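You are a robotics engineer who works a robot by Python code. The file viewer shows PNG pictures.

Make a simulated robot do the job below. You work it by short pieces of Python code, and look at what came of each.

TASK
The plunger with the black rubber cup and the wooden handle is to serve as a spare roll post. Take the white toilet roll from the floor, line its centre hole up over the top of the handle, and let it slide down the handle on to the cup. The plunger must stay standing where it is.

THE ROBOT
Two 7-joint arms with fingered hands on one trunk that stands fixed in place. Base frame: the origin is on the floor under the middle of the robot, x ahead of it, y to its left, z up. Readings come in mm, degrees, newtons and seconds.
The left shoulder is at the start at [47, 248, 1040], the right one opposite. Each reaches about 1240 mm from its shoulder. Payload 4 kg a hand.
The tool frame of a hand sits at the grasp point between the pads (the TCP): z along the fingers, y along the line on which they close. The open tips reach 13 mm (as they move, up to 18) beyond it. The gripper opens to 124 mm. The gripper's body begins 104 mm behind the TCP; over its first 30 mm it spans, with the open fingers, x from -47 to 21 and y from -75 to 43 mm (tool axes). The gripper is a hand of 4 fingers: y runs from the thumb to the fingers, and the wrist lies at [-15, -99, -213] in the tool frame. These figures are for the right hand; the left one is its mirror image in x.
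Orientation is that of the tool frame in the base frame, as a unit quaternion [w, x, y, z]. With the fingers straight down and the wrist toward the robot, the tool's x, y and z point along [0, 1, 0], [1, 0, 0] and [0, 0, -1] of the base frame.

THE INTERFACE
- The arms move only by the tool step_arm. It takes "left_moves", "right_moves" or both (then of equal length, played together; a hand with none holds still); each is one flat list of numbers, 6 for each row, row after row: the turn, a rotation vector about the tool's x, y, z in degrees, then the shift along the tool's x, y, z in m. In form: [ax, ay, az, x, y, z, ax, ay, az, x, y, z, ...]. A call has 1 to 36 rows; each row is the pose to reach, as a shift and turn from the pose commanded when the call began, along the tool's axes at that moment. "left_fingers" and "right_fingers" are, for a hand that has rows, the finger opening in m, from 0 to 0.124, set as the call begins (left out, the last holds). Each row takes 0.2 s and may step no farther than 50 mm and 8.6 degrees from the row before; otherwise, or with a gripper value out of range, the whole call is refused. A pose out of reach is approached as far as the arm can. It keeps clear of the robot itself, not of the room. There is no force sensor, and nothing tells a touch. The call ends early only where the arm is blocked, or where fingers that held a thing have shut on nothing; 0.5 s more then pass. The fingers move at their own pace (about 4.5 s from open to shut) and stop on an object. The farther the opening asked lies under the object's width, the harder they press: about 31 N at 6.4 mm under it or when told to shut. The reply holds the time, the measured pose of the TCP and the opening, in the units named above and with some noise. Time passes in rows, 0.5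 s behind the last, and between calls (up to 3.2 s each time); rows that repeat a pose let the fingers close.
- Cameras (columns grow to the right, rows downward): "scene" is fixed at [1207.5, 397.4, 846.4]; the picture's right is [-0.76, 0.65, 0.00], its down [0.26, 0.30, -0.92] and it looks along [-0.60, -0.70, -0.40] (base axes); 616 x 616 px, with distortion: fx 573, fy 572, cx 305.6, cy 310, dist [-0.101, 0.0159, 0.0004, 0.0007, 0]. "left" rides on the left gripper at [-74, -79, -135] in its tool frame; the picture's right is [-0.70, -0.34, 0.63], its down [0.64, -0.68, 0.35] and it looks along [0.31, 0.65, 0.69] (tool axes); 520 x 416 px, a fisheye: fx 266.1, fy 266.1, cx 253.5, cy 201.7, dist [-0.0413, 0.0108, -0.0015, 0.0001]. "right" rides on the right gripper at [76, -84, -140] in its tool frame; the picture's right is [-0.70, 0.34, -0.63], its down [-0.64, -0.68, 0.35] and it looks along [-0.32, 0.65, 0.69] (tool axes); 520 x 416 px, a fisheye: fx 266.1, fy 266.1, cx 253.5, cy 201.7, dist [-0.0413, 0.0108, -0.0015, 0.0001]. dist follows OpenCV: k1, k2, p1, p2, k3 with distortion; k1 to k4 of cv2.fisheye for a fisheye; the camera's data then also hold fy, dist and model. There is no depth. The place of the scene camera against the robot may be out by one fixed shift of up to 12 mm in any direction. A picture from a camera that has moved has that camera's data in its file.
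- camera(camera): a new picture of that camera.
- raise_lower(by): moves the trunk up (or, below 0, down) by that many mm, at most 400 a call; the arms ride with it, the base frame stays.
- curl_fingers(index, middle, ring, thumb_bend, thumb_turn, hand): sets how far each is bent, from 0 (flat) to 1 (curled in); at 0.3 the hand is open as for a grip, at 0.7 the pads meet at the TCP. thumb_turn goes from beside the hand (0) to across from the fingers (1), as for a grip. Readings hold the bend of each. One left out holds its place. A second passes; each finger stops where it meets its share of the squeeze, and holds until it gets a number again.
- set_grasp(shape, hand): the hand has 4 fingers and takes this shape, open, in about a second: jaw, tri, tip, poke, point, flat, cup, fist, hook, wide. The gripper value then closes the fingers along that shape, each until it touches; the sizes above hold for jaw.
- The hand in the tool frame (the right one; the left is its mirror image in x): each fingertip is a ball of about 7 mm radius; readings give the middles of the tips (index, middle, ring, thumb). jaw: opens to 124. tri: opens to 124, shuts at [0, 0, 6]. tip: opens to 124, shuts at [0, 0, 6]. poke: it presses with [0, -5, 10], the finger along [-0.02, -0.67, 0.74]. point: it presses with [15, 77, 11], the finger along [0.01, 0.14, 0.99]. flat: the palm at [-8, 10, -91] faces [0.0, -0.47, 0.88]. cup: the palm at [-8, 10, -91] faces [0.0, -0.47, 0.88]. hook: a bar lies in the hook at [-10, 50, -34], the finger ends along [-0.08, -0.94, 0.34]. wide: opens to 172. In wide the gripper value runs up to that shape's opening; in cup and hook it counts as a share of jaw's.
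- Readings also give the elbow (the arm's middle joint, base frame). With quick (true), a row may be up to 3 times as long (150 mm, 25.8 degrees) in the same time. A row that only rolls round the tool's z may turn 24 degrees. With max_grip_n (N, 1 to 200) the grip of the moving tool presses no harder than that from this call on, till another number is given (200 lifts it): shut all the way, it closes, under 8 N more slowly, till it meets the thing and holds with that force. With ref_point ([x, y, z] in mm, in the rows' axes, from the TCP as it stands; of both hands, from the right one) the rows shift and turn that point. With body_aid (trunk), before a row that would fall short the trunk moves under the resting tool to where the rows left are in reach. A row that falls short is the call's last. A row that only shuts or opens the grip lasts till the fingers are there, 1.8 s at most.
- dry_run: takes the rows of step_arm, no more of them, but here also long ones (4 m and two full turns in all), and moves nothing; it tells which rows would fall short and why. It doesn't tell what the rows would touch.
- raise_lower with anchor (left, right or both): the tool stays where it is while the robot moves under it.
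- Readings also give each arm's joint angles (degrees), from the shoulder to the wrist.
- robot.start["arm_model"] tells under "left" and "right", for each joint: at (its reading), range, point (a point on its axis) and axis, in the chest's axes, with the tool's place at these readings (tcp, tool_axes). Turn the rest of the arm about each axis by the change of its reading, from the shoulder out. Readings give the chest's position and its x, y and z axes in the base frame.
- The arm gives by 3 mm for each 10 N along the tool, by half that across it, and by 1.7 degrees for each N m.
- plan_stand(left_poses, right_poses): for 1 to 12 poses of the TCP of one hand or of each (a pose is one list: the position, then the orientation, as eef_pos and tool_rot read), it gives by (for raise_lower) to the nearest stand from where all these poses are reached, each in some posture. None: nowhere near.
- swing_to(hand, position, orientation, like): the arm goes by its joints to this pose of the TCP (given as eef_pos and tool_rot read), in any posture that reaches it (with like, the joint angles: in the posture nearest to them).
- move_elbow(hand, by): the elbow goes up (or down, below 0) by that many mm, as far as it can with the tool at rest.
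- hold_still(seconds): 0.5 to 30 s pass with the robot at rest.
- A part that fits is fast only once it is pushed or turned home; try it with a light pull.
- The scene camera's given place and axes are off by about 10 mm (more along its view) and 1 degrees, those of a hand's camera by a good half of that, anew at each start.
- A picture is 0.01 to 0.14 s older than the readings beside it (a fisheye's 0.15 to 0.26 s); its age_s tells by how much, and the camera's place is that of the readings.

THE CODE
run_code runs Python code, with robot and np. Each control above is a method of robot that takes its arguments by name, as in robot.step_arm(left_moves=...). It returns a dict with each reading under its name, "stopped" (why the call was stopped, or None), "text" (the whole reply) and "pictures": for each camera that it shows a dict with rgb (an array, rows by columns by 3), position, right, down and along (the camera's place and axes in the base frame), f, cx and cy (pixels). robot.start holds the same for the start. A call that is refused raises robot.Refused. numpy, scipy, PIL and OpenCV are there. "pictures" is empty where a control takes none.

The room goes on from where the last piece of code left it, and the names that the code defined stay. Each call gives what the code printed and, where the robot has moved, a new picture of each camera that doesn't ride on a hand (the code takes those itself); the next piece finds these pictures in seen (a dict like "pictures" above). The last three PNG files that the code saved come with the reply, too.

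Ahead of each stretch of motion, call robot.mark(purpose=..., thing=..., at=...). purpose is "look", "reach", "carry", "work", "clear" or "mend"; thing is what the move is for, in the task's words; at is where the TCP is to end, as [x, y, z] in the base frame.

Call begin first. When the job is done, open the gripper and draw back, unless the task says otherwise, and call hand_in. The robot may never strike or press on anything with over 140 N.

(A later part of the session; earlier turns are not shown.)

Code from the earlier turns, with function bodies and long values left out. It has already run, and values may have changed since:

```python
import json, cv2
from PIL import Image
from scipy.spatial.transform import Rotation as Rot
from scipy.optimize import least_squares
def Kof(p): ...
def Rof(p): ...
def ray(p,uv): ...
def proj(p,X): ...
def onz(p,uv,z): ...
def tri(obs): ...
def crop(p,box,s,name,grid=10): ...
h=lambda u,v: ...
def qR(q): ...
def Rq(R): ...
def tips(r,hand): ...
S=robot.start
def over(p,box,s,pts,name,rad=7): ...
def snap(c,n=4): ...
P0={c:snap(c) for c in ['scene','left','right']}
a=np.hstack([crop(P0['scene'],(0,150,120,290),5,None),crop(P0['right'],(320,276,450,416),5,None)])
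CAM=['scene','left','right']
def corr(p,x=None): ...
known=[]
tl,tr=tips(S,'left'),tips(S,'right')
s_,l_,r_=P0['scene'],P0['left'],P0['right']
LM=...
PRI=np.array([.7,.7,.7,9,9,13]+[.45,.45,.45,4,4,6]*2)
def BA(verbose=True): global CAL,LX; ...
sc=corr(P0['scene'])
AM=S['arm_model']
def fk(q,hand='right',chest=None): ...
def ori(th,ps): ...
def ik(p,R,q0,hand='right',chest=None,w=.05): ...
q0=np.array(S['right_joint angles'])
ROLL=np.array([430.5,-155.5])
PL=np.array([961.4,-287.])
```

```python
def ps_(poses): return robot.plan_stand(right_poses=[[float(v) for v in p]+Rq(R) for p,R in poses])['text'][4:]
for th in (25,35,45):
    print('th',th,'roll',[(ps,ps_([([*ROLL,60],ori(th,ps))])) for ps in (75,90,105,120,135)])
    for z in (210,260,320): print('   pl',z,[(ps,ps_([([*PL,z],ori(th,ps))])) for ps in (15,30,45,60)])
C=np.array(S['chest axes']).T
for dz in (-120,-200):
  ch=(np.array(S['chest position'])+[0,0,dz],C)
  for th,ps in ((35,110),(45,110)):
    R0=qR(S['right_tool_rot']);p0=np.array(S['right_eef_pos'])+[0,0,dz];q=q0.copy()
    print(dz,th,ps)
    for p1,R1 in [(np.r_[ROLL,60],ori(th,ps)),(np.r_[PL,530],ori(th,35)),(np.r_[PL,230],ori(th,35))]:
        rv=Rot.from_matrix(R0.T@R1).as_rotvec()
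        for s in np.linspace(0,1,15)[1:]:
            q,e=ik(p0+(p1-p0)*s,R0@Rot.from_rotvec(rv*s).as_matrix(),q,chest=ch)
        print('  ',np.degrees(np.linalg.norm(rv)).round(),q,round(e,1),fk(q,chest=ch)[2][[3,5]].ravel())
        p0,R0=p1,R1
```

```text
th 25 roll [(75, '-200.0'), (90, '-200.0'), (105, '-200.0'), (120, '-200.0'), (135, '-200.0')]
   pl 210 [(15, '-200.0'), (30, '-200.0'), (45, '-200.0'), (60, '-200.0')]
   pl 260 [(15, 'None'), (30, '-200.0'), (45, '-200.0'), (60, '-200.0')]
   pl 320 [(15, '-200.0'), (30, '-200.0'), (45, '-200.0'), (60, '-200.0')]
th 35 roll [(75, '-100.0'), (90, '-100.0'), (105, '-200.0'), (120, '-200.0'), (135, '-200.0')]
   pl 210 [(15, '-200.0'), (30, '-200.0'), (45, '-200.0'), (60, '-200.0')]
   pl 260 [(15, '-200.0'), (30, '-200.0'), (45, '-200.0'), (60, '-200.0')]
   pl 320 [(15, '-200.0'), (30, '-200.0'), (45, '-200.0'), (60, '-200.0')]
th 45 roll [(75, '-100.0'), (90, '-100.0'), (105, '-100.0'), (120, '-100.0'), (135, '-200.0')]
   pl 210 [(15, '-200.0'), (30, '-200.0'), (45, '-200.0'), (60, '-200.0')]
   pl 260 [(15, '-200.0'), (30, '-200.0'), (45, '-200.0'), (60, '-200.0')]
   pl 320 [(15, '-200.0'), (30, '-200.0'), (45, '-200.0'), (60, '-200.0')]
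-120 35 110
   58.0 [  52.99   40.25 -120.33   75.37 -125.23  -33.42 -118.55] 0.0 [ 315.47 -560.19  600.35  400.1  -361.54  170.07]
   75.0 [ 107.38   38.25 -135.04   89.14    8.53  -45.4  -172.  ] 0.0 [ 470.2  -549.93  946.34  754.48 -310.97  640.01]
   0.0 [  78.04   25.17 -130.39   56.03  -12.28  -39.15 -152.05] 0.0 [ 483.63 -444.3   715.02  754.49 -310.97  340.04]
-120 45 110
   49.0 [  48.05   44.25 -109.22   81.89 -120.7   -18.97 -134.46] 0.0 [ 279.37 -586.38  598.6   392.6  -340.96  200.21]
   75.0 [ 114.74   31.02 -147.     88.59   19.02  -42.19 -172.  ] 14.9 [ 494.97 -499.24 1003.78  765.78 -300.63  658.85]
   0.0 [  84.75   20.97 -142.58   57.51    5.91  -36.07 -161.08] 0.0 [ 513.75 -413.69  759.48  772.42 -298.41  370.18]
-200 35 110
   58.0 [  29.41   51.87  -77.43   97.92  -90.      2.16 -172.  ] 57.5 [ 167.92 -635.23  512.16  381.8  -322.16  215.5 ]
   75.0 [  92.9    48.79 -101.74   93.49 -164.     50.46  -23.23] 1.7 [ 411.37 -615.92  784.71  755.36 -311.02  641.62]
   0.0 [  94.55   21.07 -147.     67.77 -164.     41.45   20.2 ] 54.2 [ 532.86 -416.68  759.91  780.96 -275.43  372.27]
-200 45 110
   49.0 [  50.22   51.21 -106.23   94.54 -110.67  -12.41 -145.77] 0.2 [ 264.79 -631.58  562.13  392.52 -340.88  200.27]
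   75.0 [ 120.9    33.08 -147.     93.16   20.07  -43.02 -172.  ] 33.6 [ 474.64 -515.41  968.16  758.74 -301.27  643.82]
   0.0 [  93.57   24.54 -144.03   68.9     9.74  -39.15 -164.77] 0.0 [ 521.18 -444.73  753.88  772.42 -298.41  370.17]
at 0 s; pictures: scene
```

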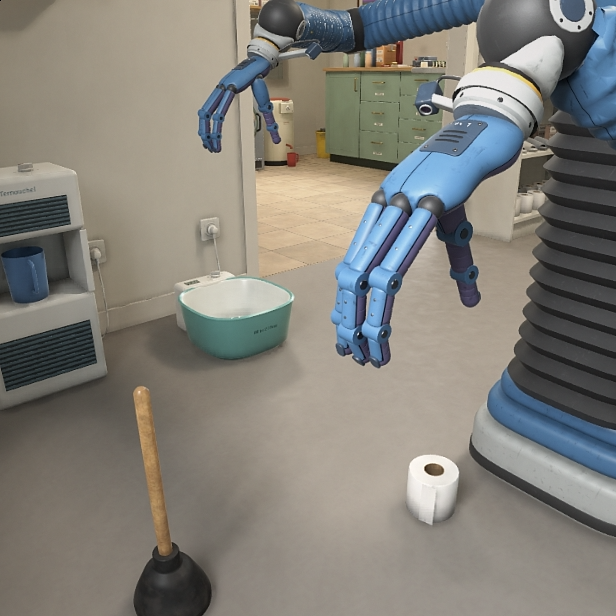

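```python
robot.mark(purpose='reach',thing='white toilet roll',at=[430,-156,62])
st=robot.raise_lower(by=-200,anchor='left')
print(st['text'])
```

```text
clock: 3.7
left_eef_pos: [898.2, 142.1, 666.3]
left_tool_rot: [0.0, 0.707, 0.707, 0.0]
left_grip_width: 123.5
left_shape: jaw
left_bend: [0.3, 0.3, 0.3, 0.3, 0.98]
left_fingertips: [[-8.0, 69.4, 5.6], [8.8, 68.6, 4.8], [26.0, 69.7, -0.2], [-0.7, -69.1, 1.0]]
left_joint angles: [84.7, 14.8, -24.6, 100.9, 21.4, -109.6, 28.1]
left_elbow: [541.8, 364.5, 532.6]
right_eef_pos: [612.9, -509.0, 526.2]
right_tool_rot: [0.0, 0.707, 0.707, -0.001]
right_grip_width: 123.8
right_shape: jaw
right_bend: [0.3, 0.3, 0.3, 0.3, 0.98]
right_fingertips: [[8.3, 69.0, 5.0], [-9.1, 69.1, 4.7], [-25.5, 69.6, -0.2], [-0.4, -69.7, 0.9]]
right_joint angles: [33.4, 108.6, -22.0, 130.6, -122.7, 37.9, -120.9]
right_elbow: [134.5, -745.0, 954.5]
trunk travel left (down, up): [-5.0, 473.0]
chest position: [81.7, -1.4, 818.1]
chest axes: [[0.8596, 0.0014, -0.5109], [0.0, 1.0, 0.0029], [0.5109, -0.0025, 0.8596]]
at 4 s; pictures: scene
```

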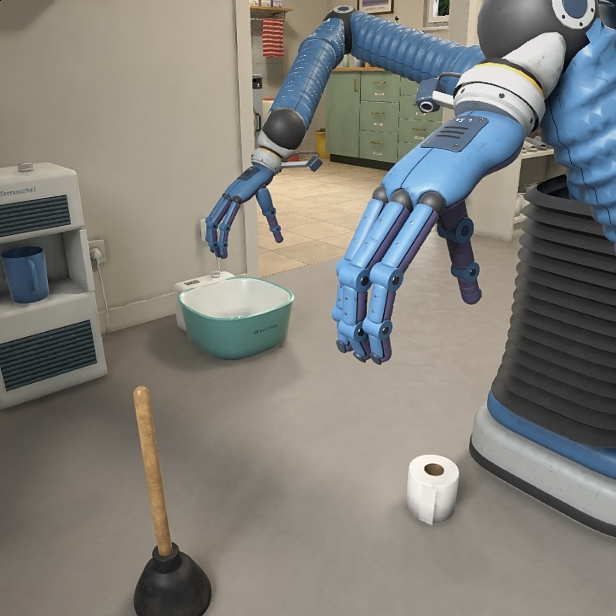

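```python
S1=st
P1={c:snap(c) for c in CAM}
cur=(np.array(st['right_eef_pos']),qR(st['right_tool_rot']))
def rows(poses,base=None):
    p0,R0=base or cur; o=[]
    for p,R in poses: o+=list(np.degrees(Rot.from_matrix(R0.T@R).as_rotvec()))+list(R0.T@(np.array(p)-p0)/1000)
    return [float(v) for v in o]
for th,ps,ps2 in ((35,105,40),(40,105,40),(45,105,40),(40,115,55),(40,95,25)):
    R=ori(th,ps);R2=ori(th,ps2);g=np.r_[ROLL,62]
    po=[(g-R[:,2]*130,R),(g,R),(g+[20,0,100],R),(np.r_[PL,540],R2),(np.r_[PL,220],R2),(np.r_[PL,220]-R2[:,2]*150,R2)]
    print(th,ps,ps2,robot.dry_run(right_moves=rows(po))['text'])
Image.fromarray(P1['right']['rgb']).resize((1040,832),Image.LANCZOS).save('a.png')
over(corr(P1['scene']),(195,200,303,270),10,tips(st,'right'),'b.png')
```

```text
35 105 40 every row is in reach
right fingertips at the last pose, as now bent (base frame): [[916.0, -412.0, 310.0], [909.0, -419.0, 296.0], [899.0, -428.0, 285.0], [822.0, -312.0, 306.0]]
40 105 40 right hand would fall short: row 5, 6 (row 5: joint 5 at its end (1 is at the shoulder); short by 232.0 mm and 0.0 degrees; another posture of the arm reaches the last pose; with body_aid the robot looks for a place from which the rows are in reach)
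right fingertips at the last pose, as now bent (base frame): [[923.0, -407.0, 320.0], [914.0, -414.0, 307.0], [904.0, -424.0, 297.0], [828.0, -307.0, 316.0]]
45 105 40 right hand would fall short: row 5, 6 (row 5: joint 5 at its end (1 is at the shoulder); short by 167.0 mm and 0.0 degrees; another posture of the arm reaches the last pose; with body_aid the robot looks for a place from which the rows are in reach)
right fingertips at the last pose, as now bent (base frame): [[929.0, -401.0, 329.0], [920.0, -409.0, 317.0], [909.0, -420.0, 308.0], [834.0, -301.0, 326.0]]
40 115 55 every row is in reach
right fingertips at the last pose, as now bent (base frame): [[955.0, -412.0, 320.0], [949.0, -421.0, 307.0], [941.0, -434.0, 297.0], [837.0, -340.0, 316.0]]
40 95 25 right hand would fall short: row 4, 5, 6 (row 4: joint 5 at its end (1 is at the shoulder); short by 274.0 mm and 31.0 degrees; another posture of the arm reaches the last pose; with body_aid the robot looks for a place from which the rows are in reach)
right fingertips at the last pose, as now bent (base frame): [[893.0, -393.0, 320.0], [883.0, -398.0, 307.0], [870.0, -405.0, 297.0], [827.0, -272.0, 316.0]]
at 4 s; pictures: scene, a.png, b.png
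```

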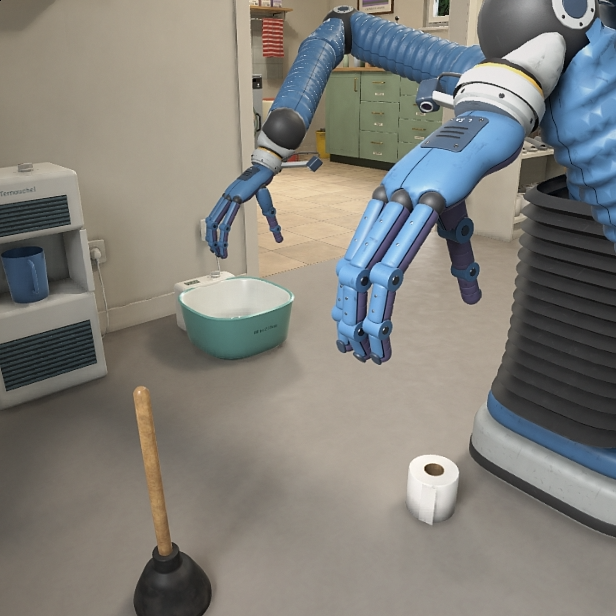

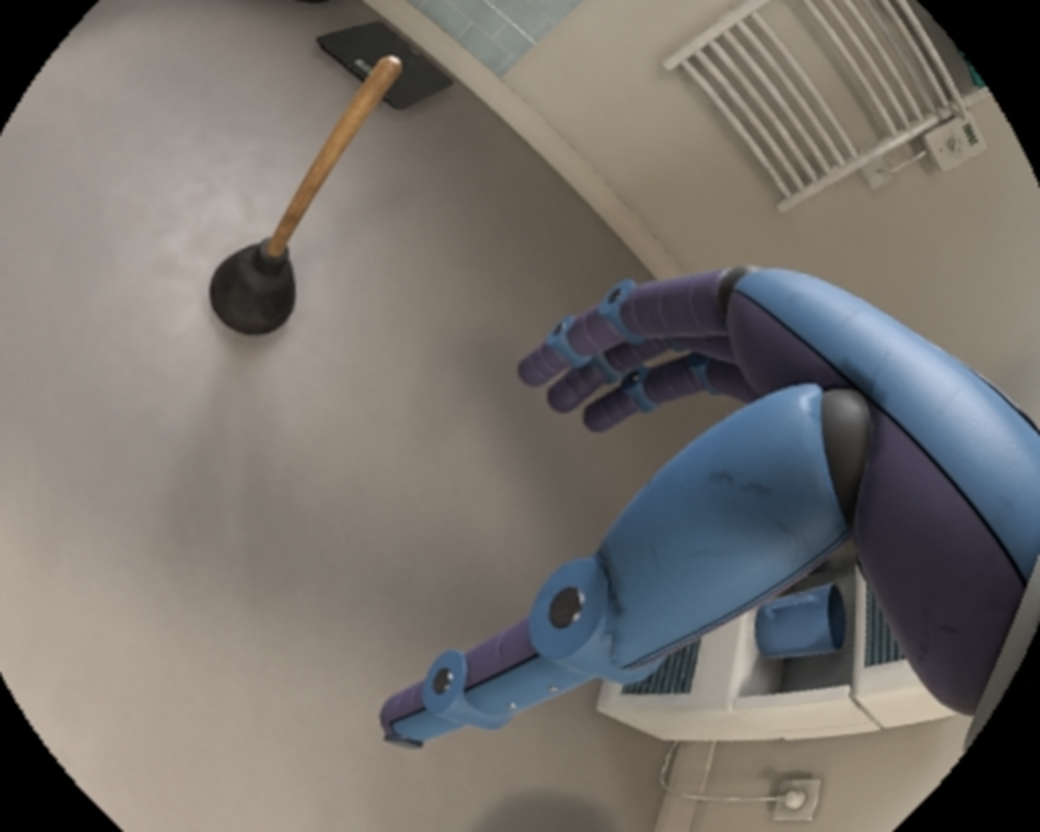

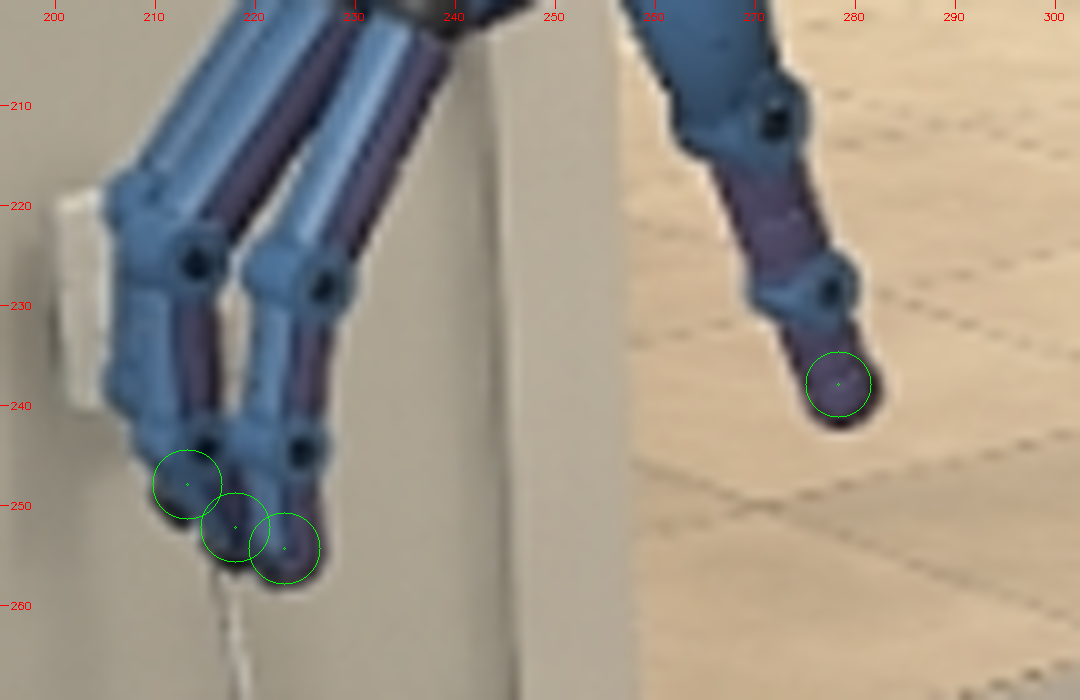

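```python
for th in (30,35,40):
  for ps in (100,110):
    o=[]
    for ps2 in (35,45,55,65,75):
        R=ori(th,ps);R2=ori(th,ps2);g=np.r_[ROLL,62]
        po=[(g-R[:,2]*130,R),(g,R),(g+[20,0,100],R),(np.r_[PL-[150,-30],530],R2),(np.r_[PL,540],R2),(np.r_[PL,200],R2),(np.r_[PL,200]-R2[:,2]*180,R2)]
        t=robot.dry_run(right_moves=rows(po))['text']
        o.append((ps2,'ok' if t.startswith('every') else t[28:75]))
    print(th,ps,o)
im=over(corr(P1['right']),(95,15,215,175),7,[LX['top'],LX['neck']],'a.png',rad=11.8)
print(proj(corr(P1['right']),[LX['top'],LX['neck'],LX['sc1'],LX['sc2'],LX['sock']]))
a=np.hstack([crop(P1['right'],(150,0,235,60),7,None),crop(P1['right'],(360,356,440,416),7,None)])
Image.fromarray(a).save('b.png')
```

```text
30 100 [(35, 'ok'), (45, 'ok'), (55, 'ok'), (65, 'ok'), (75, ' row 6 (row 6: joint 7 at its end (1 is at the ')]
30 110 [(35, ' row 1, 2, 3, 6 (row 1: joint 1, 2 at its end ('), (45, ' row 1, 2, 3, 6 (row 1: joint 1, 2 at its end ('), (55, ' row 1, 2, 3, 6 (row 1: joint 1, 2 at its end ('), (65, ' row 1, 2, 3, 6 (row 1: joint 1, 2 at its end ('), (75, ' row 1, 2, 3, 6 (row 1: joint 1, 2 at its end (')]
35 100 [(35, ' row 4, 5, 6, 7 (row 4: the arm would meet the '), (45, ' row 4, 6, 7 (row 4: joint 5 at its end (1 is a'), (55, 'ok'), (65, 'ok'), (75, 'ok')]
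35 110 [(35, ' row 4 (row 4: joint 3, 7 at its end (1 is at t'), (45, ' row 4, 5 (row 4: joint 3, 7 at its end (1 is a'), (55, 'ok'), (65, ' row 4 (row 4: joint 3, 7 at its end (1 is at t'), (75, 'ok')]
40 100 [(35, ' row 4, 5, 6, 7 (row 4: joint 5 at its end (1 i'), (45, ' row 6, 7 (row 6: joint 5 at its end (1 is at t'), (55, 'ok'), (65, 'ok'), (75, 'ok')]
40 110 [(35, ' row 4, 5, 6, 7 (row 4: joint 5 at its end (1 i'), (45, ' row 6, 7 (row 6: joint 5 at its end (1 is at t'), (55, 'ok'), (65, 'ok'), (75, 'ok')]
[[194.4   33.38]
 [138.06 124.79]
 [190.33   9.46]
 [227.8   40.37]
 [406.49 410.1 ]]
at 4 s; pictures: scene, a.png, b.png
```

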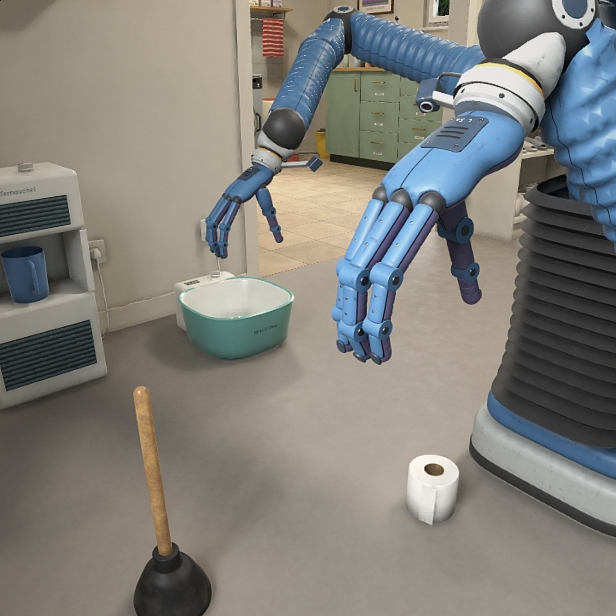

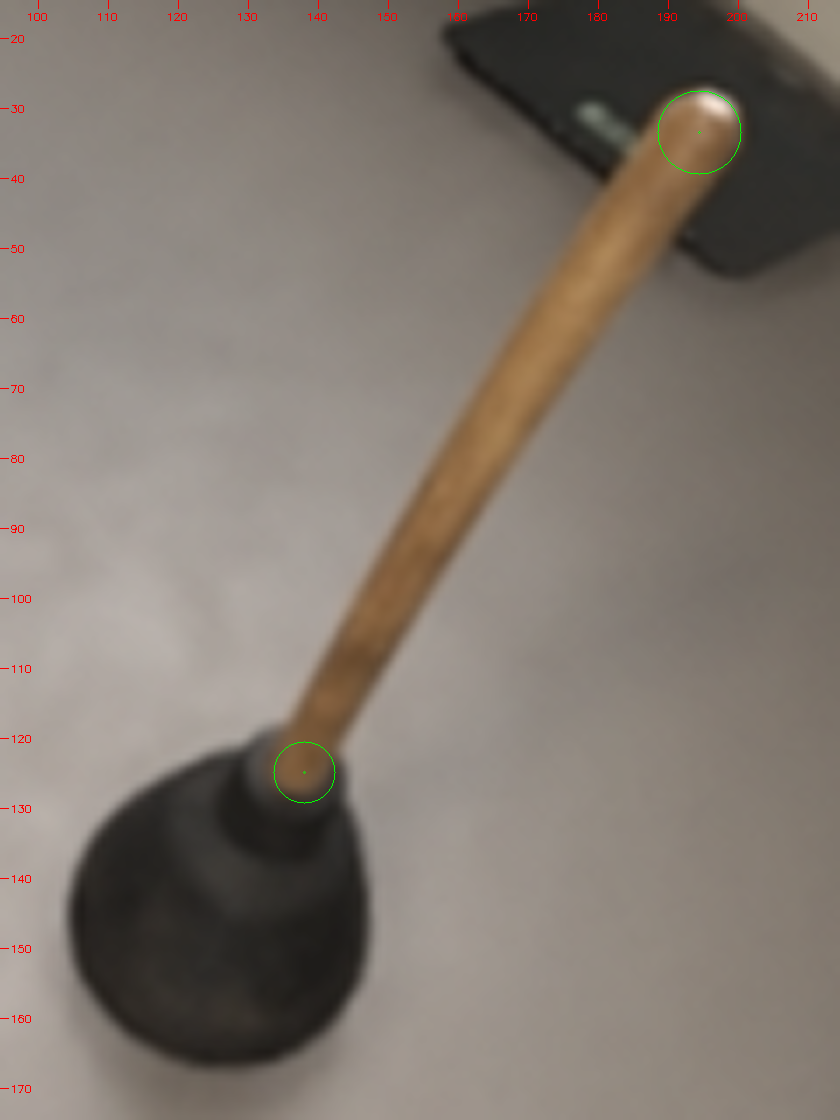

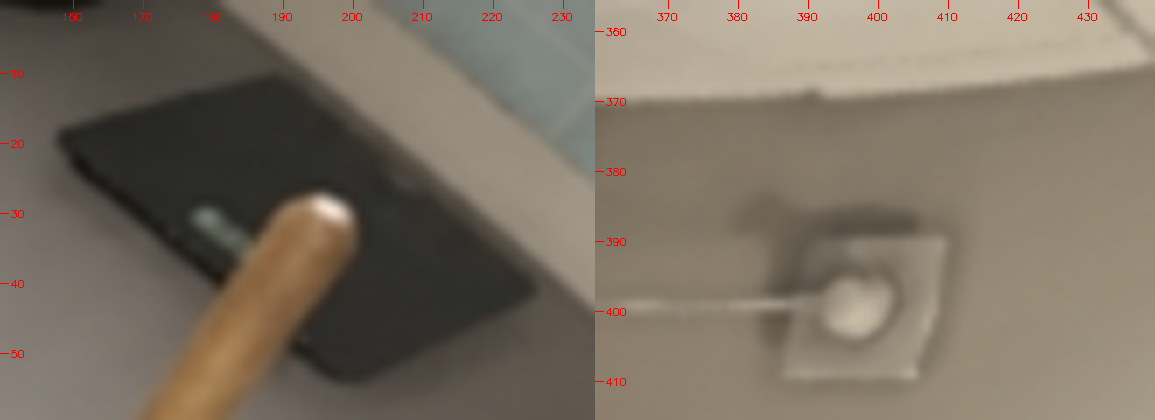

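```python
r1=P1['right']
LM['top'].append((r1,(194.4,33.3)));LM['neck'].append((r1,(138,124.3)));LM['sc1'].append((r1,(189.2,9.7)));LM['sc2'].append((r1,(226.7,41.2)));LM['sock'].append((r1,(405.7,409.8)))
t1=tips(S1,'right'); known+= [(P1['scene'],t1[3],(278.7,238.3),.8),(P1['scene'],t1[0],(223.2,254.5),.8)]
BA(False)
from scipy.interpolate import PchipInterpolator
def path(wps,v=40,w=6.5,base=None,nmin=3):
    p0,R0=base or cur
    Y=np.array([np.r_[p0,0,0,0]]+[np.r_[p,np.degrees(Rot.from_matrix(R@R0.T).as_rotvec())] for p,R in wps])
    L=lambda D:np.maximum(np.linalg.norm(D[:,:3],axis=1)/v,np.linalg.norm(D[:,3:],axis=1)/w)
    s=np.r_[0,np.cumsum(L(np.diff(Y,axis=0)))]; f=PchipInterpolator(s,Y)
    ss=np.linspace(0,s[-1],500); a=np.r_[0,np.cumsum(L(np.diff(f(ss),axis=0)))]
    n=nmin
    while True:
        k=np.arange(n); sp=np.minimum(1,np.minimum((k+1)/3,(n-k)/3.5))
        if sp.sum()>=a[-1]: break
        n+=1
    Z=f(np.interp(np.cumsum(sp)/sp.sum()*a[-1],a,ss))
    return [(z[:3],Rot.from_rotvec(np.radians(z[3:])).as_matrix()@R0) for z in Z]
def go(po,**k):
    global cur,st
    st=robot.step_arm(right_moves=rows(po),**k)
    cur=po[-1]
    print('stopped',st['stopped'],'err',np.array(st['right_eef_pos'])-cur[0],np.degrees(Rot.from_matrix(qR(st['right_tool_rot'])@cur[1].T).as_rotvec()))
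    print('\n'.join(l for l in st['text'].split('\n') if not l.startswith('left_') or 'eef' in l))
TH=35;RG=ori(TH,100);R2=ori(TH,60);g=np.r_[ROLL,62]
po=path([(g-RG[:,2]*130,RG)])
rest=[(g,RG),(g+[20,0,100],RG),(np.r_[PL-[150,-30],530],R2),(np.r_[PL,530],R2),(np.r_[PL,200],R2)]
t=robot.dry_run(right_moves=rows(po+rest))['text'];print(len(po),t)
if t.startswith('every'):
    robot.mark(purpose='reach',thing='white toilet roll',at=[float(v) for v in g])
    go(po); S2=st
    P2={c:snap(c) for c in ['scene','right']}
    Image.fromarray(P2['right']['rgb']).resize((1040,832),Image.LANCZOS).save('a.png')
```

```text
cost 16.773549035144644 55
[[  0.65  -1.05   0.12 -10.47   8.3  -11.58]
 [ -0.15   0.35   0.08  -2.04   0.98 -19.47]
 [  0.05  -0.44   0.67  -1.6    2.04   5.28]]
[[0.12 0.14 0.18 2.04 1.64 3.85]
 [0.23 0.25 0.18 1.15 1.31 2.04]
 [0.26 0.18 0.15 0.98 1.28 1.79]]
top [ 961.94 -287.36  421.71] [1.74 2.17 1.61] [(-0.3, -0.0), (0.4, -0.1), (-0.3, 0.1), (-0.0, 0.0)]
neck [ 961.68 -288.09  117.26] [2.12 2.38 2.86] [(0.2, 0.1), (-0.1, -0.2), (0.0, -0.7), (-0.0, 0.3)]
disp [1594.33  -24.58   35.34] [13.48  4.27 12.82] [(-0.1, -0.1), (-0.1, 0.1)]
sc1 [1829.43  120.36   41.47] [17.62  5.58 12.69] [(-0.0, 0.2), (-0.3, -0.0), (0.5, 0.1)]
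sc2 [1839.14 -167.56   34.89] [15.76  4.81 11.38] [(-0.0, 0.3), (-0.2, 0.2), (0.5, -0.2)]
g1 [  770.96 -1125.58   561.24] [2.26 6.64 2.69] [(-0.2, -0.3), (-0.4, 0.1)]
g2 [  772.06 -1124.48   482.16] [2.35 6.81 3.04] [(-0.1, -0.1), (-0.1, 0.0)]
knob [  841.54 -1211.67   631.94] [2.29 7.29 2.68] [(0.1, 0.4), (0.5, -0.1)]
sock [  581.62 -1429.29   339.42] [ 4.05 12.32  4.37] [(-0.2, -0.0), (-0.4, -0.1), (0.3, 0.2)]
15 every row is in reach
right fingertips at the last pose, as now bent (base frame): [[1024.0, -313.0, 204.0], [1019.0, -321.0, 190.0], [1013.0, -334.0, 179.0], [900.0, -251.0, 200.0]]
stopped None err [-2.79  1.27 -0.46] [0.16 0.07 0.09]
clock: 7.9
left_eef_pos: [897.3, 141.7, 664.8]
right_eef_pos: [446.2, -259.1, 136.1]
right_tool_rot: [-0.355, 0.569, 0.679, 0.297]
right_grip_width: 123.8
right_shape: jaw
right_bend: [0.3, 0.3, 0.3, 0.3, 0.98]
right_fingertips: [[8.3, 69.0, 5.0], [-9.1, 69.1, 4.7], [-25.5, 69.6, -0.2], [-0.4, -69.7, 0.9]]
right_joint angles: [52.2, 70.1, -84.8, 108.3, -135.9, -17.0, -117.6]
right_elbow: [193.0, -724.1, 604.7]
right joints allow a turn about the tool's z of: [10.0, -100.0]
trunk travel left (down, up): [-5.0, 473.0]
chest position: [81.8, -1.1, 817.9]
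chest axes: [[0.8595, 0.0013, -0.5111], [0.0, 1.0, 0.0025], [0.5111, -0.0022, 0.8595]]
at 8 s; pictures: scene, a.png
```

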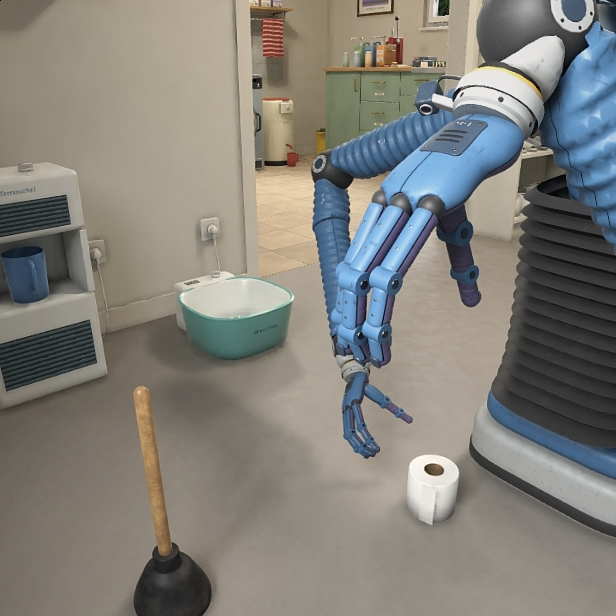

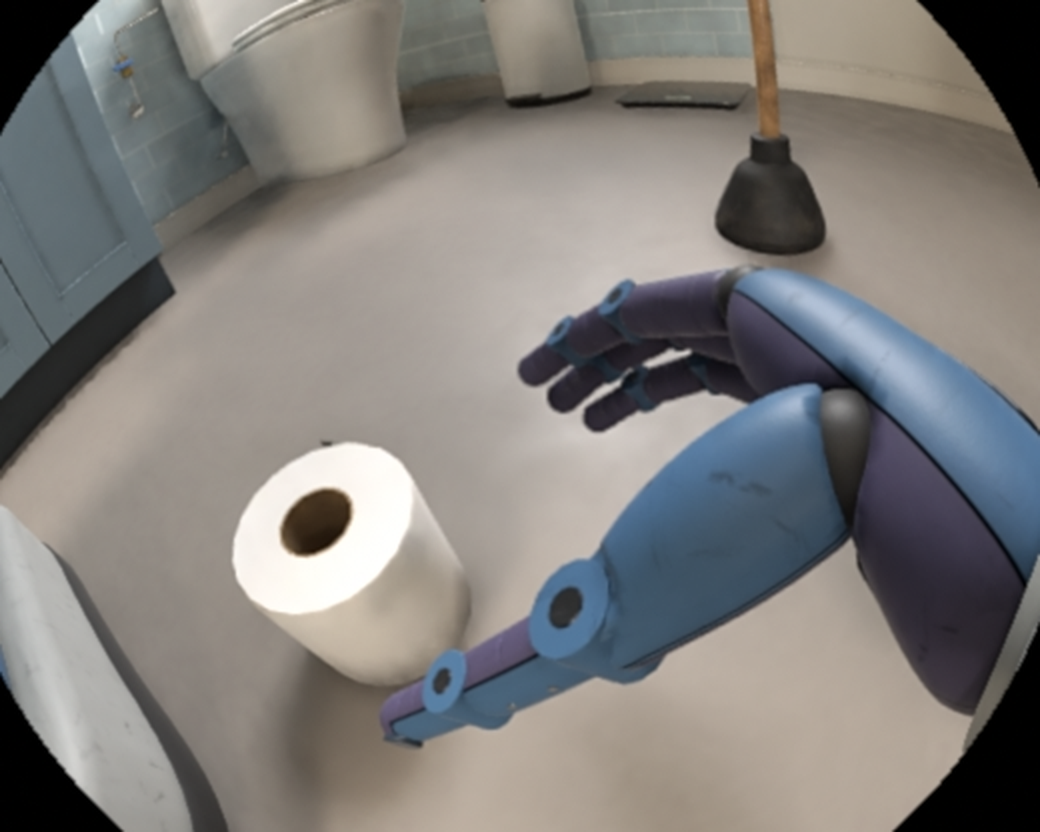

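```python
def circ(c,r,ax=(0,0,1),n=72):
    ax=np.array(ax,float);ax/=np.linalg.norm(ax);u=np.cross(ax,[.3,1,0.1]);u/=np.linalg.norm(u);v=np.cross(ax,u)
    a=np.linspace(0,2*np.pi,n,endpoint=False); return np.array(c)+r*(np.cos(a)[:,None]*u+np.sin(a)[:,None]*v)
def dots(p,box,s,sets,name):
    im=crop(p,box,s,None,grid=20)
    for X in sets:
        for uv in np.atleast_2d(proj(p,X)): cv2.circle(im,(int((uv[0]-box[0]+.5)*s),int((uv[1]-box[1]+.5)*s)),1,(0,200,0),-1)
    if name: Image.fromarray(im).save(name)
    return im
def hole_edge(p,uv,half,thr=None):
    x0,y0=int(uv[0]-half),int(uv[1]-half)
    b=cv2.resize(p['rgb'][y0:y0+2*half,x0:x0+2*half,2],None,fx=8,fy=8,interpolation=cv2.INTER_CUBIC)
    m=(b<(thr or 150)).astype(np.uint8); n,l=cv2.connectedComponents(m); m=(l==l[half*8,half*8]).astype(np.uint8)
    c=max(cv2.findContours(m,cv2.RETR_EXTERNAL,cv2.CHAIN_APPROX_NONE)[0],key=len)[:,0]
    return ((c+.5)/8-.5+[x0,y0])[::6]
def fitc(p,E,z):
    X=np.array([onz(p,e,z) for e in E])[:,:2]
    o=least_squares(lambda x:np.linalg.norm(X-x[:2],axis=1)-x[2],np.r_[X.mean(0),20]); return o.x,o.fun.std()
r2=P2['right'];s2=P2['scene']
Er=hole_edge(r2,(158,260),28);Es=hole_edge(s2,(434,469),14)
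for z in (90,95,100): print(z,fitc(corr(r2),Er,z),fitc(corr(s2),Es,z))
print(proj(corr(r2),LX['neck']))
c=fitc(corr(r2),Er,95)[0]
dots(corr(r2),(100,200,260,360),6,[circ([*c[:2],95],20),circ([*c[:2],95],50),circ([*c[:2],0],50)],'a.png')
dots(corr(r2),(340,0,430,140),7,[circ(LX['neck'],11.8,n=20),circ(LX['neck'],22,n=30),circ([*LX['neck'][:2],0],65)],'b.png')
over(corr(s2),(330,400,420,470),10,tips(S2,'right'),'c.png'); print(proj(corr(s2),tips(S2,'right')))
print(r2['position'],np.array(S2['right_eef_pos'])+qR(S2['right_tool_rot'])@(qR(S['right_tool_rot']).T@(P0['right']['position']-S['right_eef_pos'])))
```

```text
90 (array([ 432.12, -145.62,   21.26]), np.float64(0.1257302123390801)) (array([ 426.4 , -159.24,   20.22]), np.float64(0.1814461682613274))
95 (array([ 430.62, -150.93,   20.68]), np.float64(0.12230424719363392)) (array([ 431.69, -155.52,   20.08]), np.float64(0.18024200492047474))
100 (array([ 429.11, -156.25,   20.1 ]), np.float64(0.11887828204818775)) (array([ 436.99, -151.8 ,   19.95]), np.float64(0.17903784157963126))
[382.99  68.58]
[[377.61 448.44]
 [373.09 452.22]
 [367.33 454.05]
 [409.51 418.94]]
[ 376.  -344.3  278.1] [ 376.64 -344.78  277.73]
at 8 s; pictures: a.png, b.png, c.png
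```

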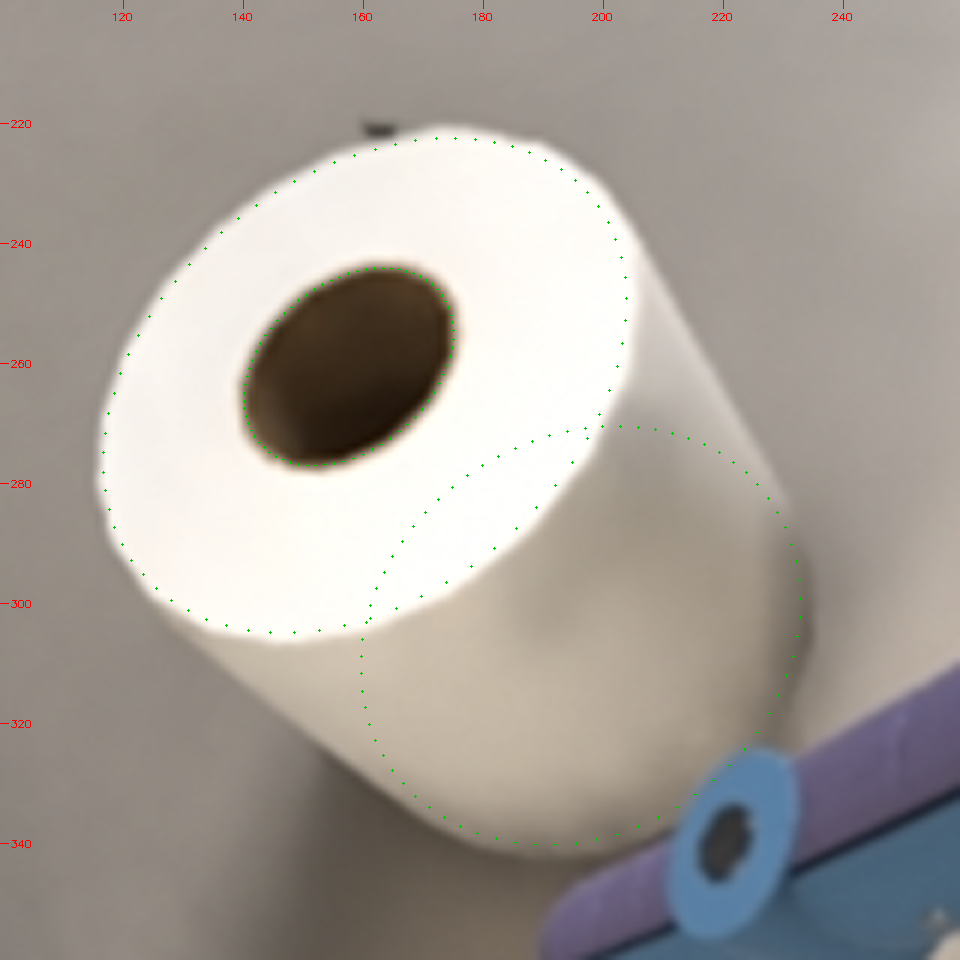

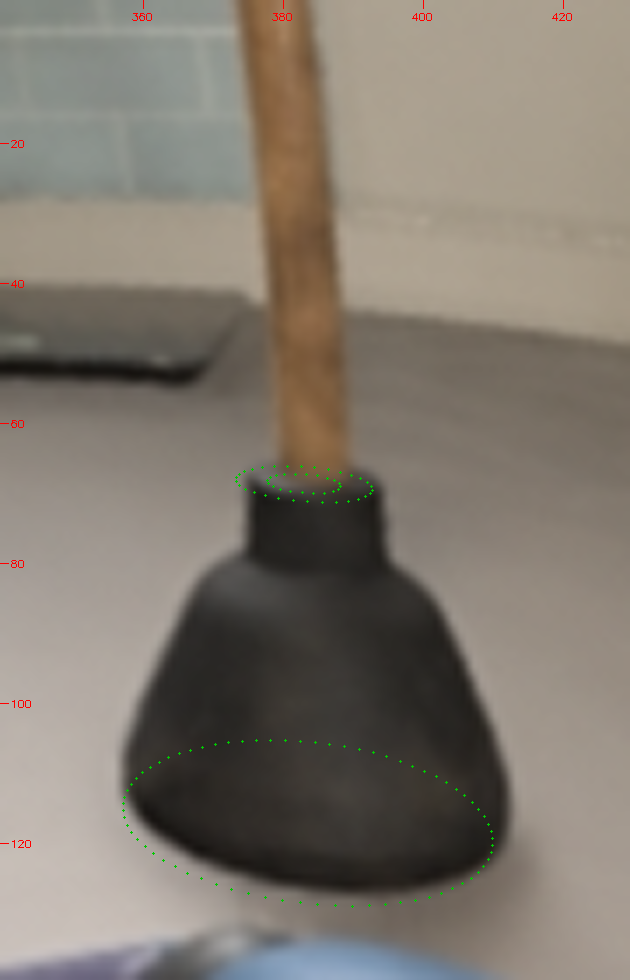

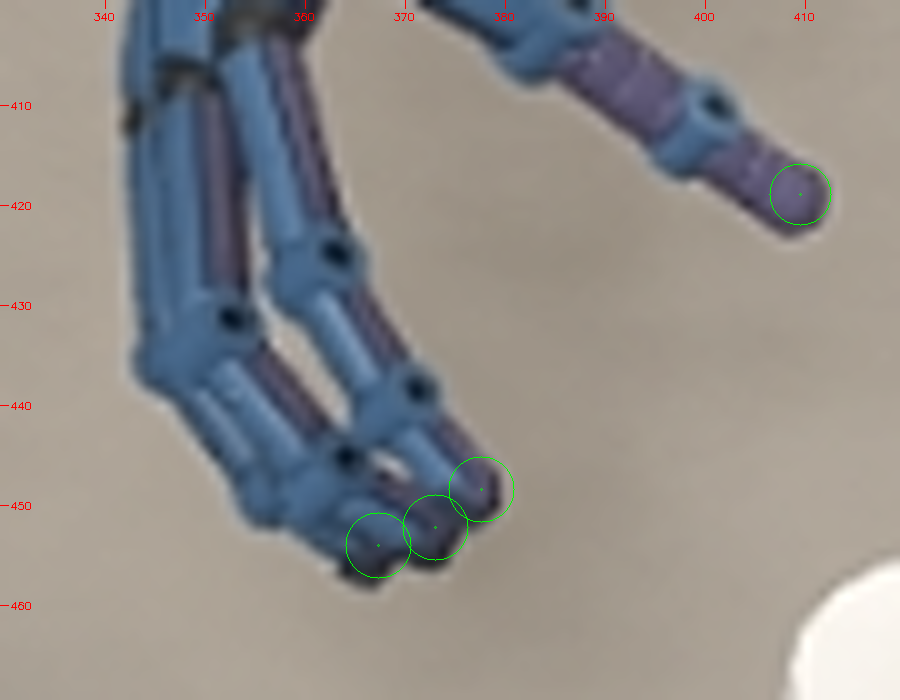

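```python
r2b=snap('right'); print(r2b['position'],r2['position'],Rof(r2b)-Rof(r2))
Er2=hole_edge(r2b,(158,260),28); print(fitc(corr(r2b),Er2,96),fitc(corr(r2),Er,96))
LM['neck'].append((r2,(384.7,68.2)))
LM['hole']=[(r2,tuple(proj(corr(r2),[*fitc(corr(r2),Er,96)[0][:2],96]))),(s2,tuple(proj(corr(s2),[*fitc(corr(s2),Es,96)[0][:2],96])))]
t2=tips(S2,'right'); known+=[(s2,t2[3],(408.9,419.5),.8),(s2,t2[0],(376.6,448.8),.8)]
BA(False)
```

```text
[ 376.  -344.3  278.1] [ 376.  -344.3  278.1] [[0. 0. 0.]
 [0. 0. 0.]
 [0. 0. 0.]]
(array([ 430.32, -151.98,   20.73]), np.float64(0.11572450993779057)) (array([ 430.31, -152.  ,   20.56]), np.float64(0.12161905416454637))
cost 18.621256234036778 62
[[  0.7   -0.97  -0.02 -11.27   8.71 -11.65]
 [ -0.27   0.48   0.16  -2.4    0.55 -19.65]
 [ -0.12  -0.56   0.64  -1.22   1.8    6.93]]
[[0.08 0.09 0.1  1.58 1.41 2.13]
 [0.21 0.21 0.16 1.1  1.27 2.02]
 [0.22 0.15 0.11 0.91 1.23 1.38]]
top [ 960.82 -288.63  420.4 ] [1.19 1.54 1.21] [(-0.4, -0.1), (0.5, 0.0), (-0.3, 0.1), (-0.1, -0.1)]
neck [ 960.13 -289.23  115.83] [1.38 1.48 1.72] [(-0.1, -0.1), (-0.1, -0.4), (0.1, -0.7), (-0.1, 0.4), (-0.4, 0.3)]
disp [1594.79  -25.37   29.88] [12.6   3.89 11.73] [(-0.0, -0.1), (-0.1, 0.0)]
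sc1 [1831.22  119.99   34.9 ] [16.33  5.34 11.29] [(0.0, 0.2), (-0.3, -0.1), (0.5, 0.1)]
sc2 [1839.49 -168.79   29.06] [14.64  4.24 10.28] [(0.0, 0.4), (-0.1, 0.1), (0.5, -0.2)]
g1 [  770.49 -1125.2    560.23] [2.15 6.46 2.49] [(-0.2, -0.3), (-0.4, 0.1)]
g2 [  771.33 -1124.19   481.17] [2.23 6.55 2.84] [(-0.1, -0.1), (-0.1, 0.0)]
knob [  841.2  -1211.42   630.59] [2.16 7.12 2.37] [(0.2, 0.4), (0.6, -0.1)]
sock [  580.81 -1428.08   339.05] [ 3.83 11.6   4.19] [(-0.2, -0.1), (-0.4, -0.1), (0.3, 0.3)]
hole [ 430.2  -153.86   96.93] [1.06 1.46 1.41] [(0.2, -0.0), (0.4, -0.2)]
at 8 s; pictures: none, as the robot has not moved
```

```python
ROLL=LX['hole'][:2].copy(); fw=np.array([np.cos(np.radians(100)),np.sin(np.radians(100)),0])
g=np.r_[ROLL,61]+fw*2.5
cur=((cur[0]+np.array(st['right_eef_pos']))/2,cur[1])
robot.mark(purpose='reach',thing='white toilet roll',at=[float(v) for v in g])
go(path([(g,RG)],v=28))
if st['stopped'] is None and np.linalg.norm(np.array(st['right_eef_pos'])-g)<5:
    go([cur],right_fingers=0.0,max_grip_n=12)
S3=st
P3={c:snap(c) for c in ['scene','right']}
Image.fromarray(P3['right']['rgb']).resize((1040,832),Image.LANCZOS).save('a.png')
crop(P3['scene'],(360,400,490,540),7,'b.png')
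```

```text
stopped None err [ 0.34 -0.1   0.9 ] [0.13 0.03 0.16]
clock: 9.9
left_eef_pos: [897.3, 141.7, 664.9]
right_eef_pos: [430.1, -151.5, 61.9]
right_tool_rot: [-0.355, 0.569, 0.68, 0.297]
right_grip_width: 123.8
right_shape: jaw
right_bend: [0.3, 0.3, 0.3, 0.3, 0.98]
right_fingertips: [[8.3, 69.0, 5.0], [-9.1, 69.1, 4.7], [-25.5, 69.6, -0.2], [-0.4, -69.7, 0.9]]
right_joint angles: [39.7, 56.4, -73.2, 102.9, -130.1, -10.3, -131.6]
right_elbow: [172.3, -663.2, 487.3]
right joints allow a turn about the tool's z of: [360.0, -100.0]
trunk travel left (down, up): [-5.0, 473.0]
chest position: [80.9, -1.7, 817.5]
chest axes: [[0.8596, 0.001, -0.511], [0.0, 1.0, 0.0019], [0.511, -0.0017, 0.8596]]
stopped None err [ 0.54 -0.2   1.2 ] [ 0.14 -0.12  0.08]
clock: 11.6
left_eef_pos: [897.3, 141.8, 664.7]
right_eef_pos: [430.3, -151.6, 62.2]
right_tool_rot: [-0.354, 0.569, 0.68, 0.298]
right_grip_width: 93.2
right_shape: jaw
right_bend: [0.4, 0.4, 0.42, 0.38, 0.99]
right_fingertips: [[6.9, 54.9, 5.7], [-8.9, 54.0, 4.8], [-25.2, 51.1, -0.4], [-1.1, -53.6, 4.4]]
right_joint angles: [39.5, 56.4, -73.0, 102.9, -130.1, -10.3, -131.7]
right_elbow: [172.3, -663.2, 487.3]
right joints allow a turn about the tool's z of: [360.0, -100.0]
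trunk travel left (down, up): [-5.0, 473.0]
chest position: [80.9, -1.7, 817.5]
chest axes: [[0.8596, 0.001, -0.511], [0.0, 1.0, 0.0019], [0.511, -0.0016, 0.8596]]
at 12 s; pictures: scene, a.png, b.png
```

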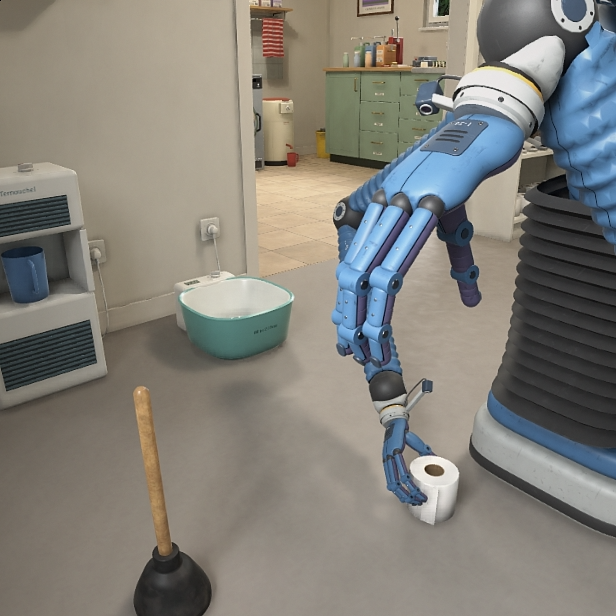

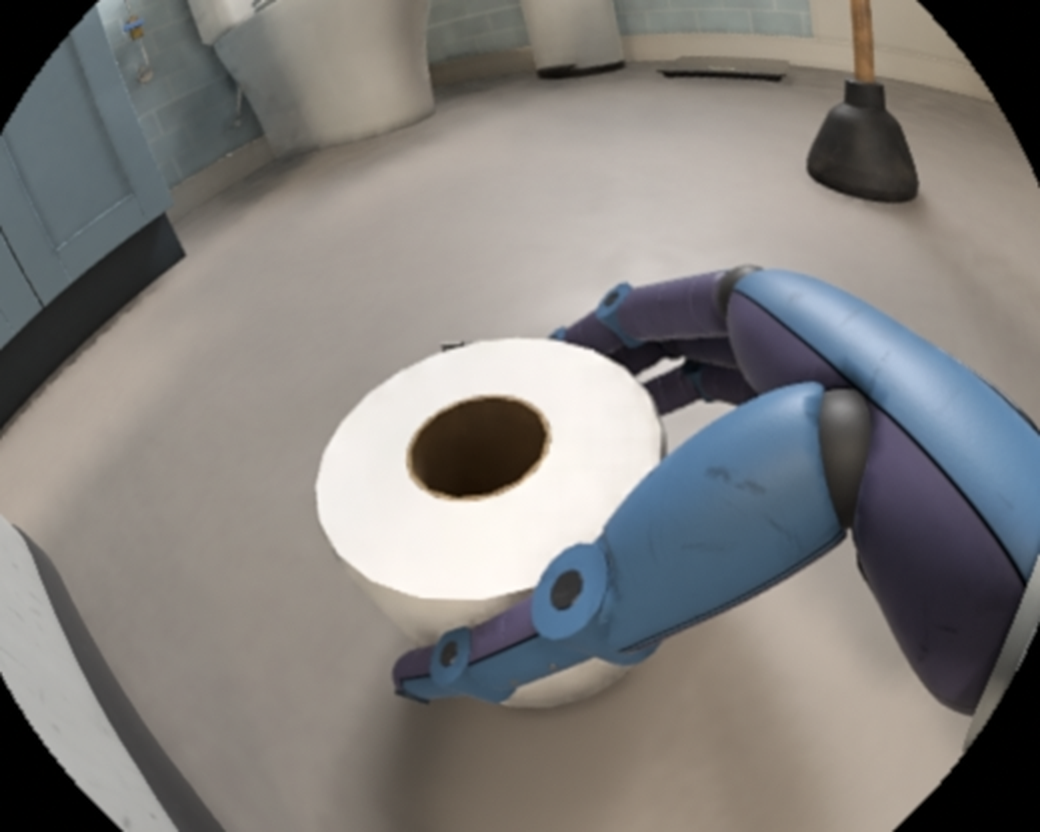

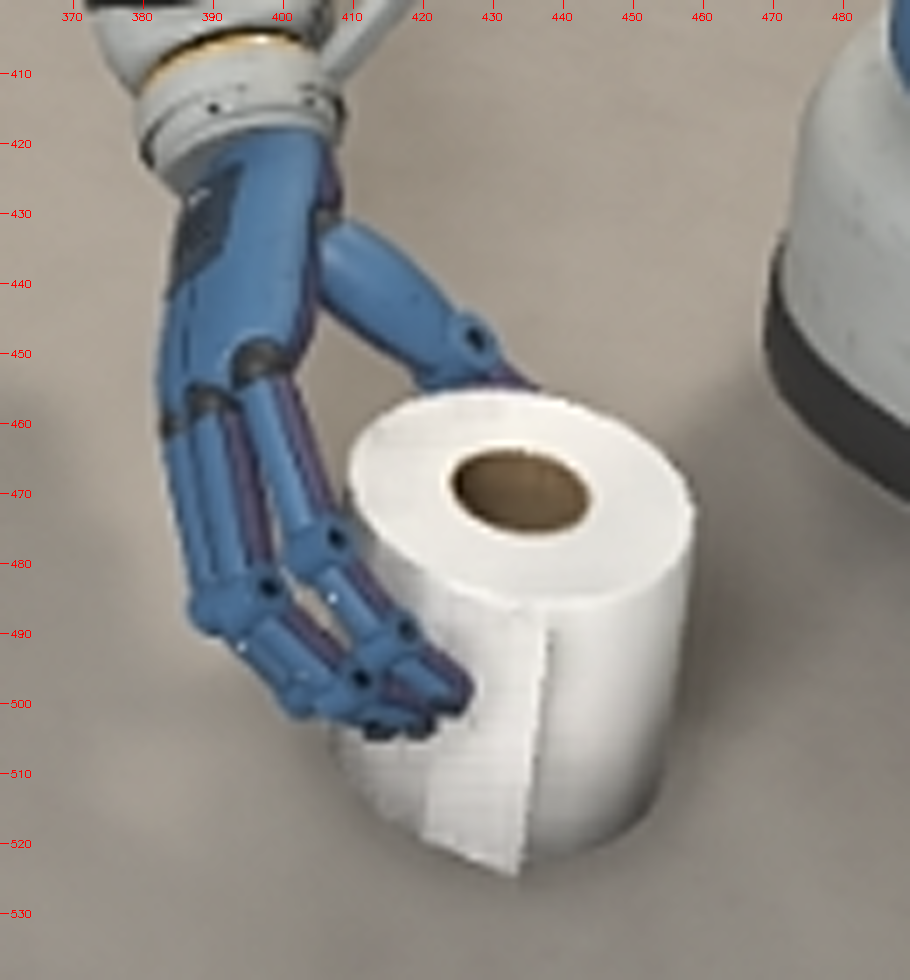

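```python
r3=P3['right'];s3=P3['scene']
E3=hole_edge(r3,(239,223),48);Es3=hole_edge(s3,(434,469),14)
c3=fitc(corr(r3),E3,97);print(c3,fitc(corr(s3),Es3,97))
print('neck pred',proj(corr(r3),LX['neck']))
p3,Rr3=np.array(S3['right_eef_pos']),qR(S3['right_tool_rot'])
top_t=Rr3.T@(np.r_[c3[0][:2],97]-p3); ax_t=Rr3.T@np.array([0,0,1.]); print(top_t,ax_t)
PL=(LX['top'][:2]+LX['neck'][:2])/2
def pose_for(zb,R): return (np.r_[PL,zb]-R@(top_t-97*ax_t),R)
for ps2 in (45,50,55,60,65,70,75):
    R2=ori(TH,ps2); e=pose_for(462,R2)
    po=path([(cur[0]+[8,0,90],RG),(e[0]+[-150,35,-12],ori(TH,ps2+7)),e],v=38)
    lo=pose_for(135,R2); f2=np.r_[R2[:2,2],0]/np.linalg.norm(R2[:2,2])
    print(ps2,len(po),robot.dry_run(right_moves=rows(po+[pose_for(z,R2) for z in (400,330,260,200)]+[lo,(lo[0]-f2*150+[0,0,60],R2)]))['text'].split('\n')[0])
crop(r3,(395,0,470,110),8,'a.png')
```

```text
(array([ 432.81, -154.58,   19.92]), np.float64(0.39107888088443615)) (array([ 432.6 , -152.52,   19.5 ]), np.float64(0.45016696019985875))
neck pred [430.84  40.99]
[ 26.61   2.03 -22.67] [ 0.82  0.   -0.57]
45 24 right hand would fall short: row 26, 27, 28, 29, 30 (row 26: joint 5 at its end (1 is at the shoulder); short by 58.0 mm and 0.0 degrees; another posture of the arm reaches the last pose; with body_aid the robot looks for a place from which the rows are in reach)
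50 24 every row is in reach
55 24 every row is in reach
60 24 every row is in reach
65 24 every row is in reach
70 24 every row is in reach
75 24 every row is in reach
at 12 s; pictures: scene, a.png
```

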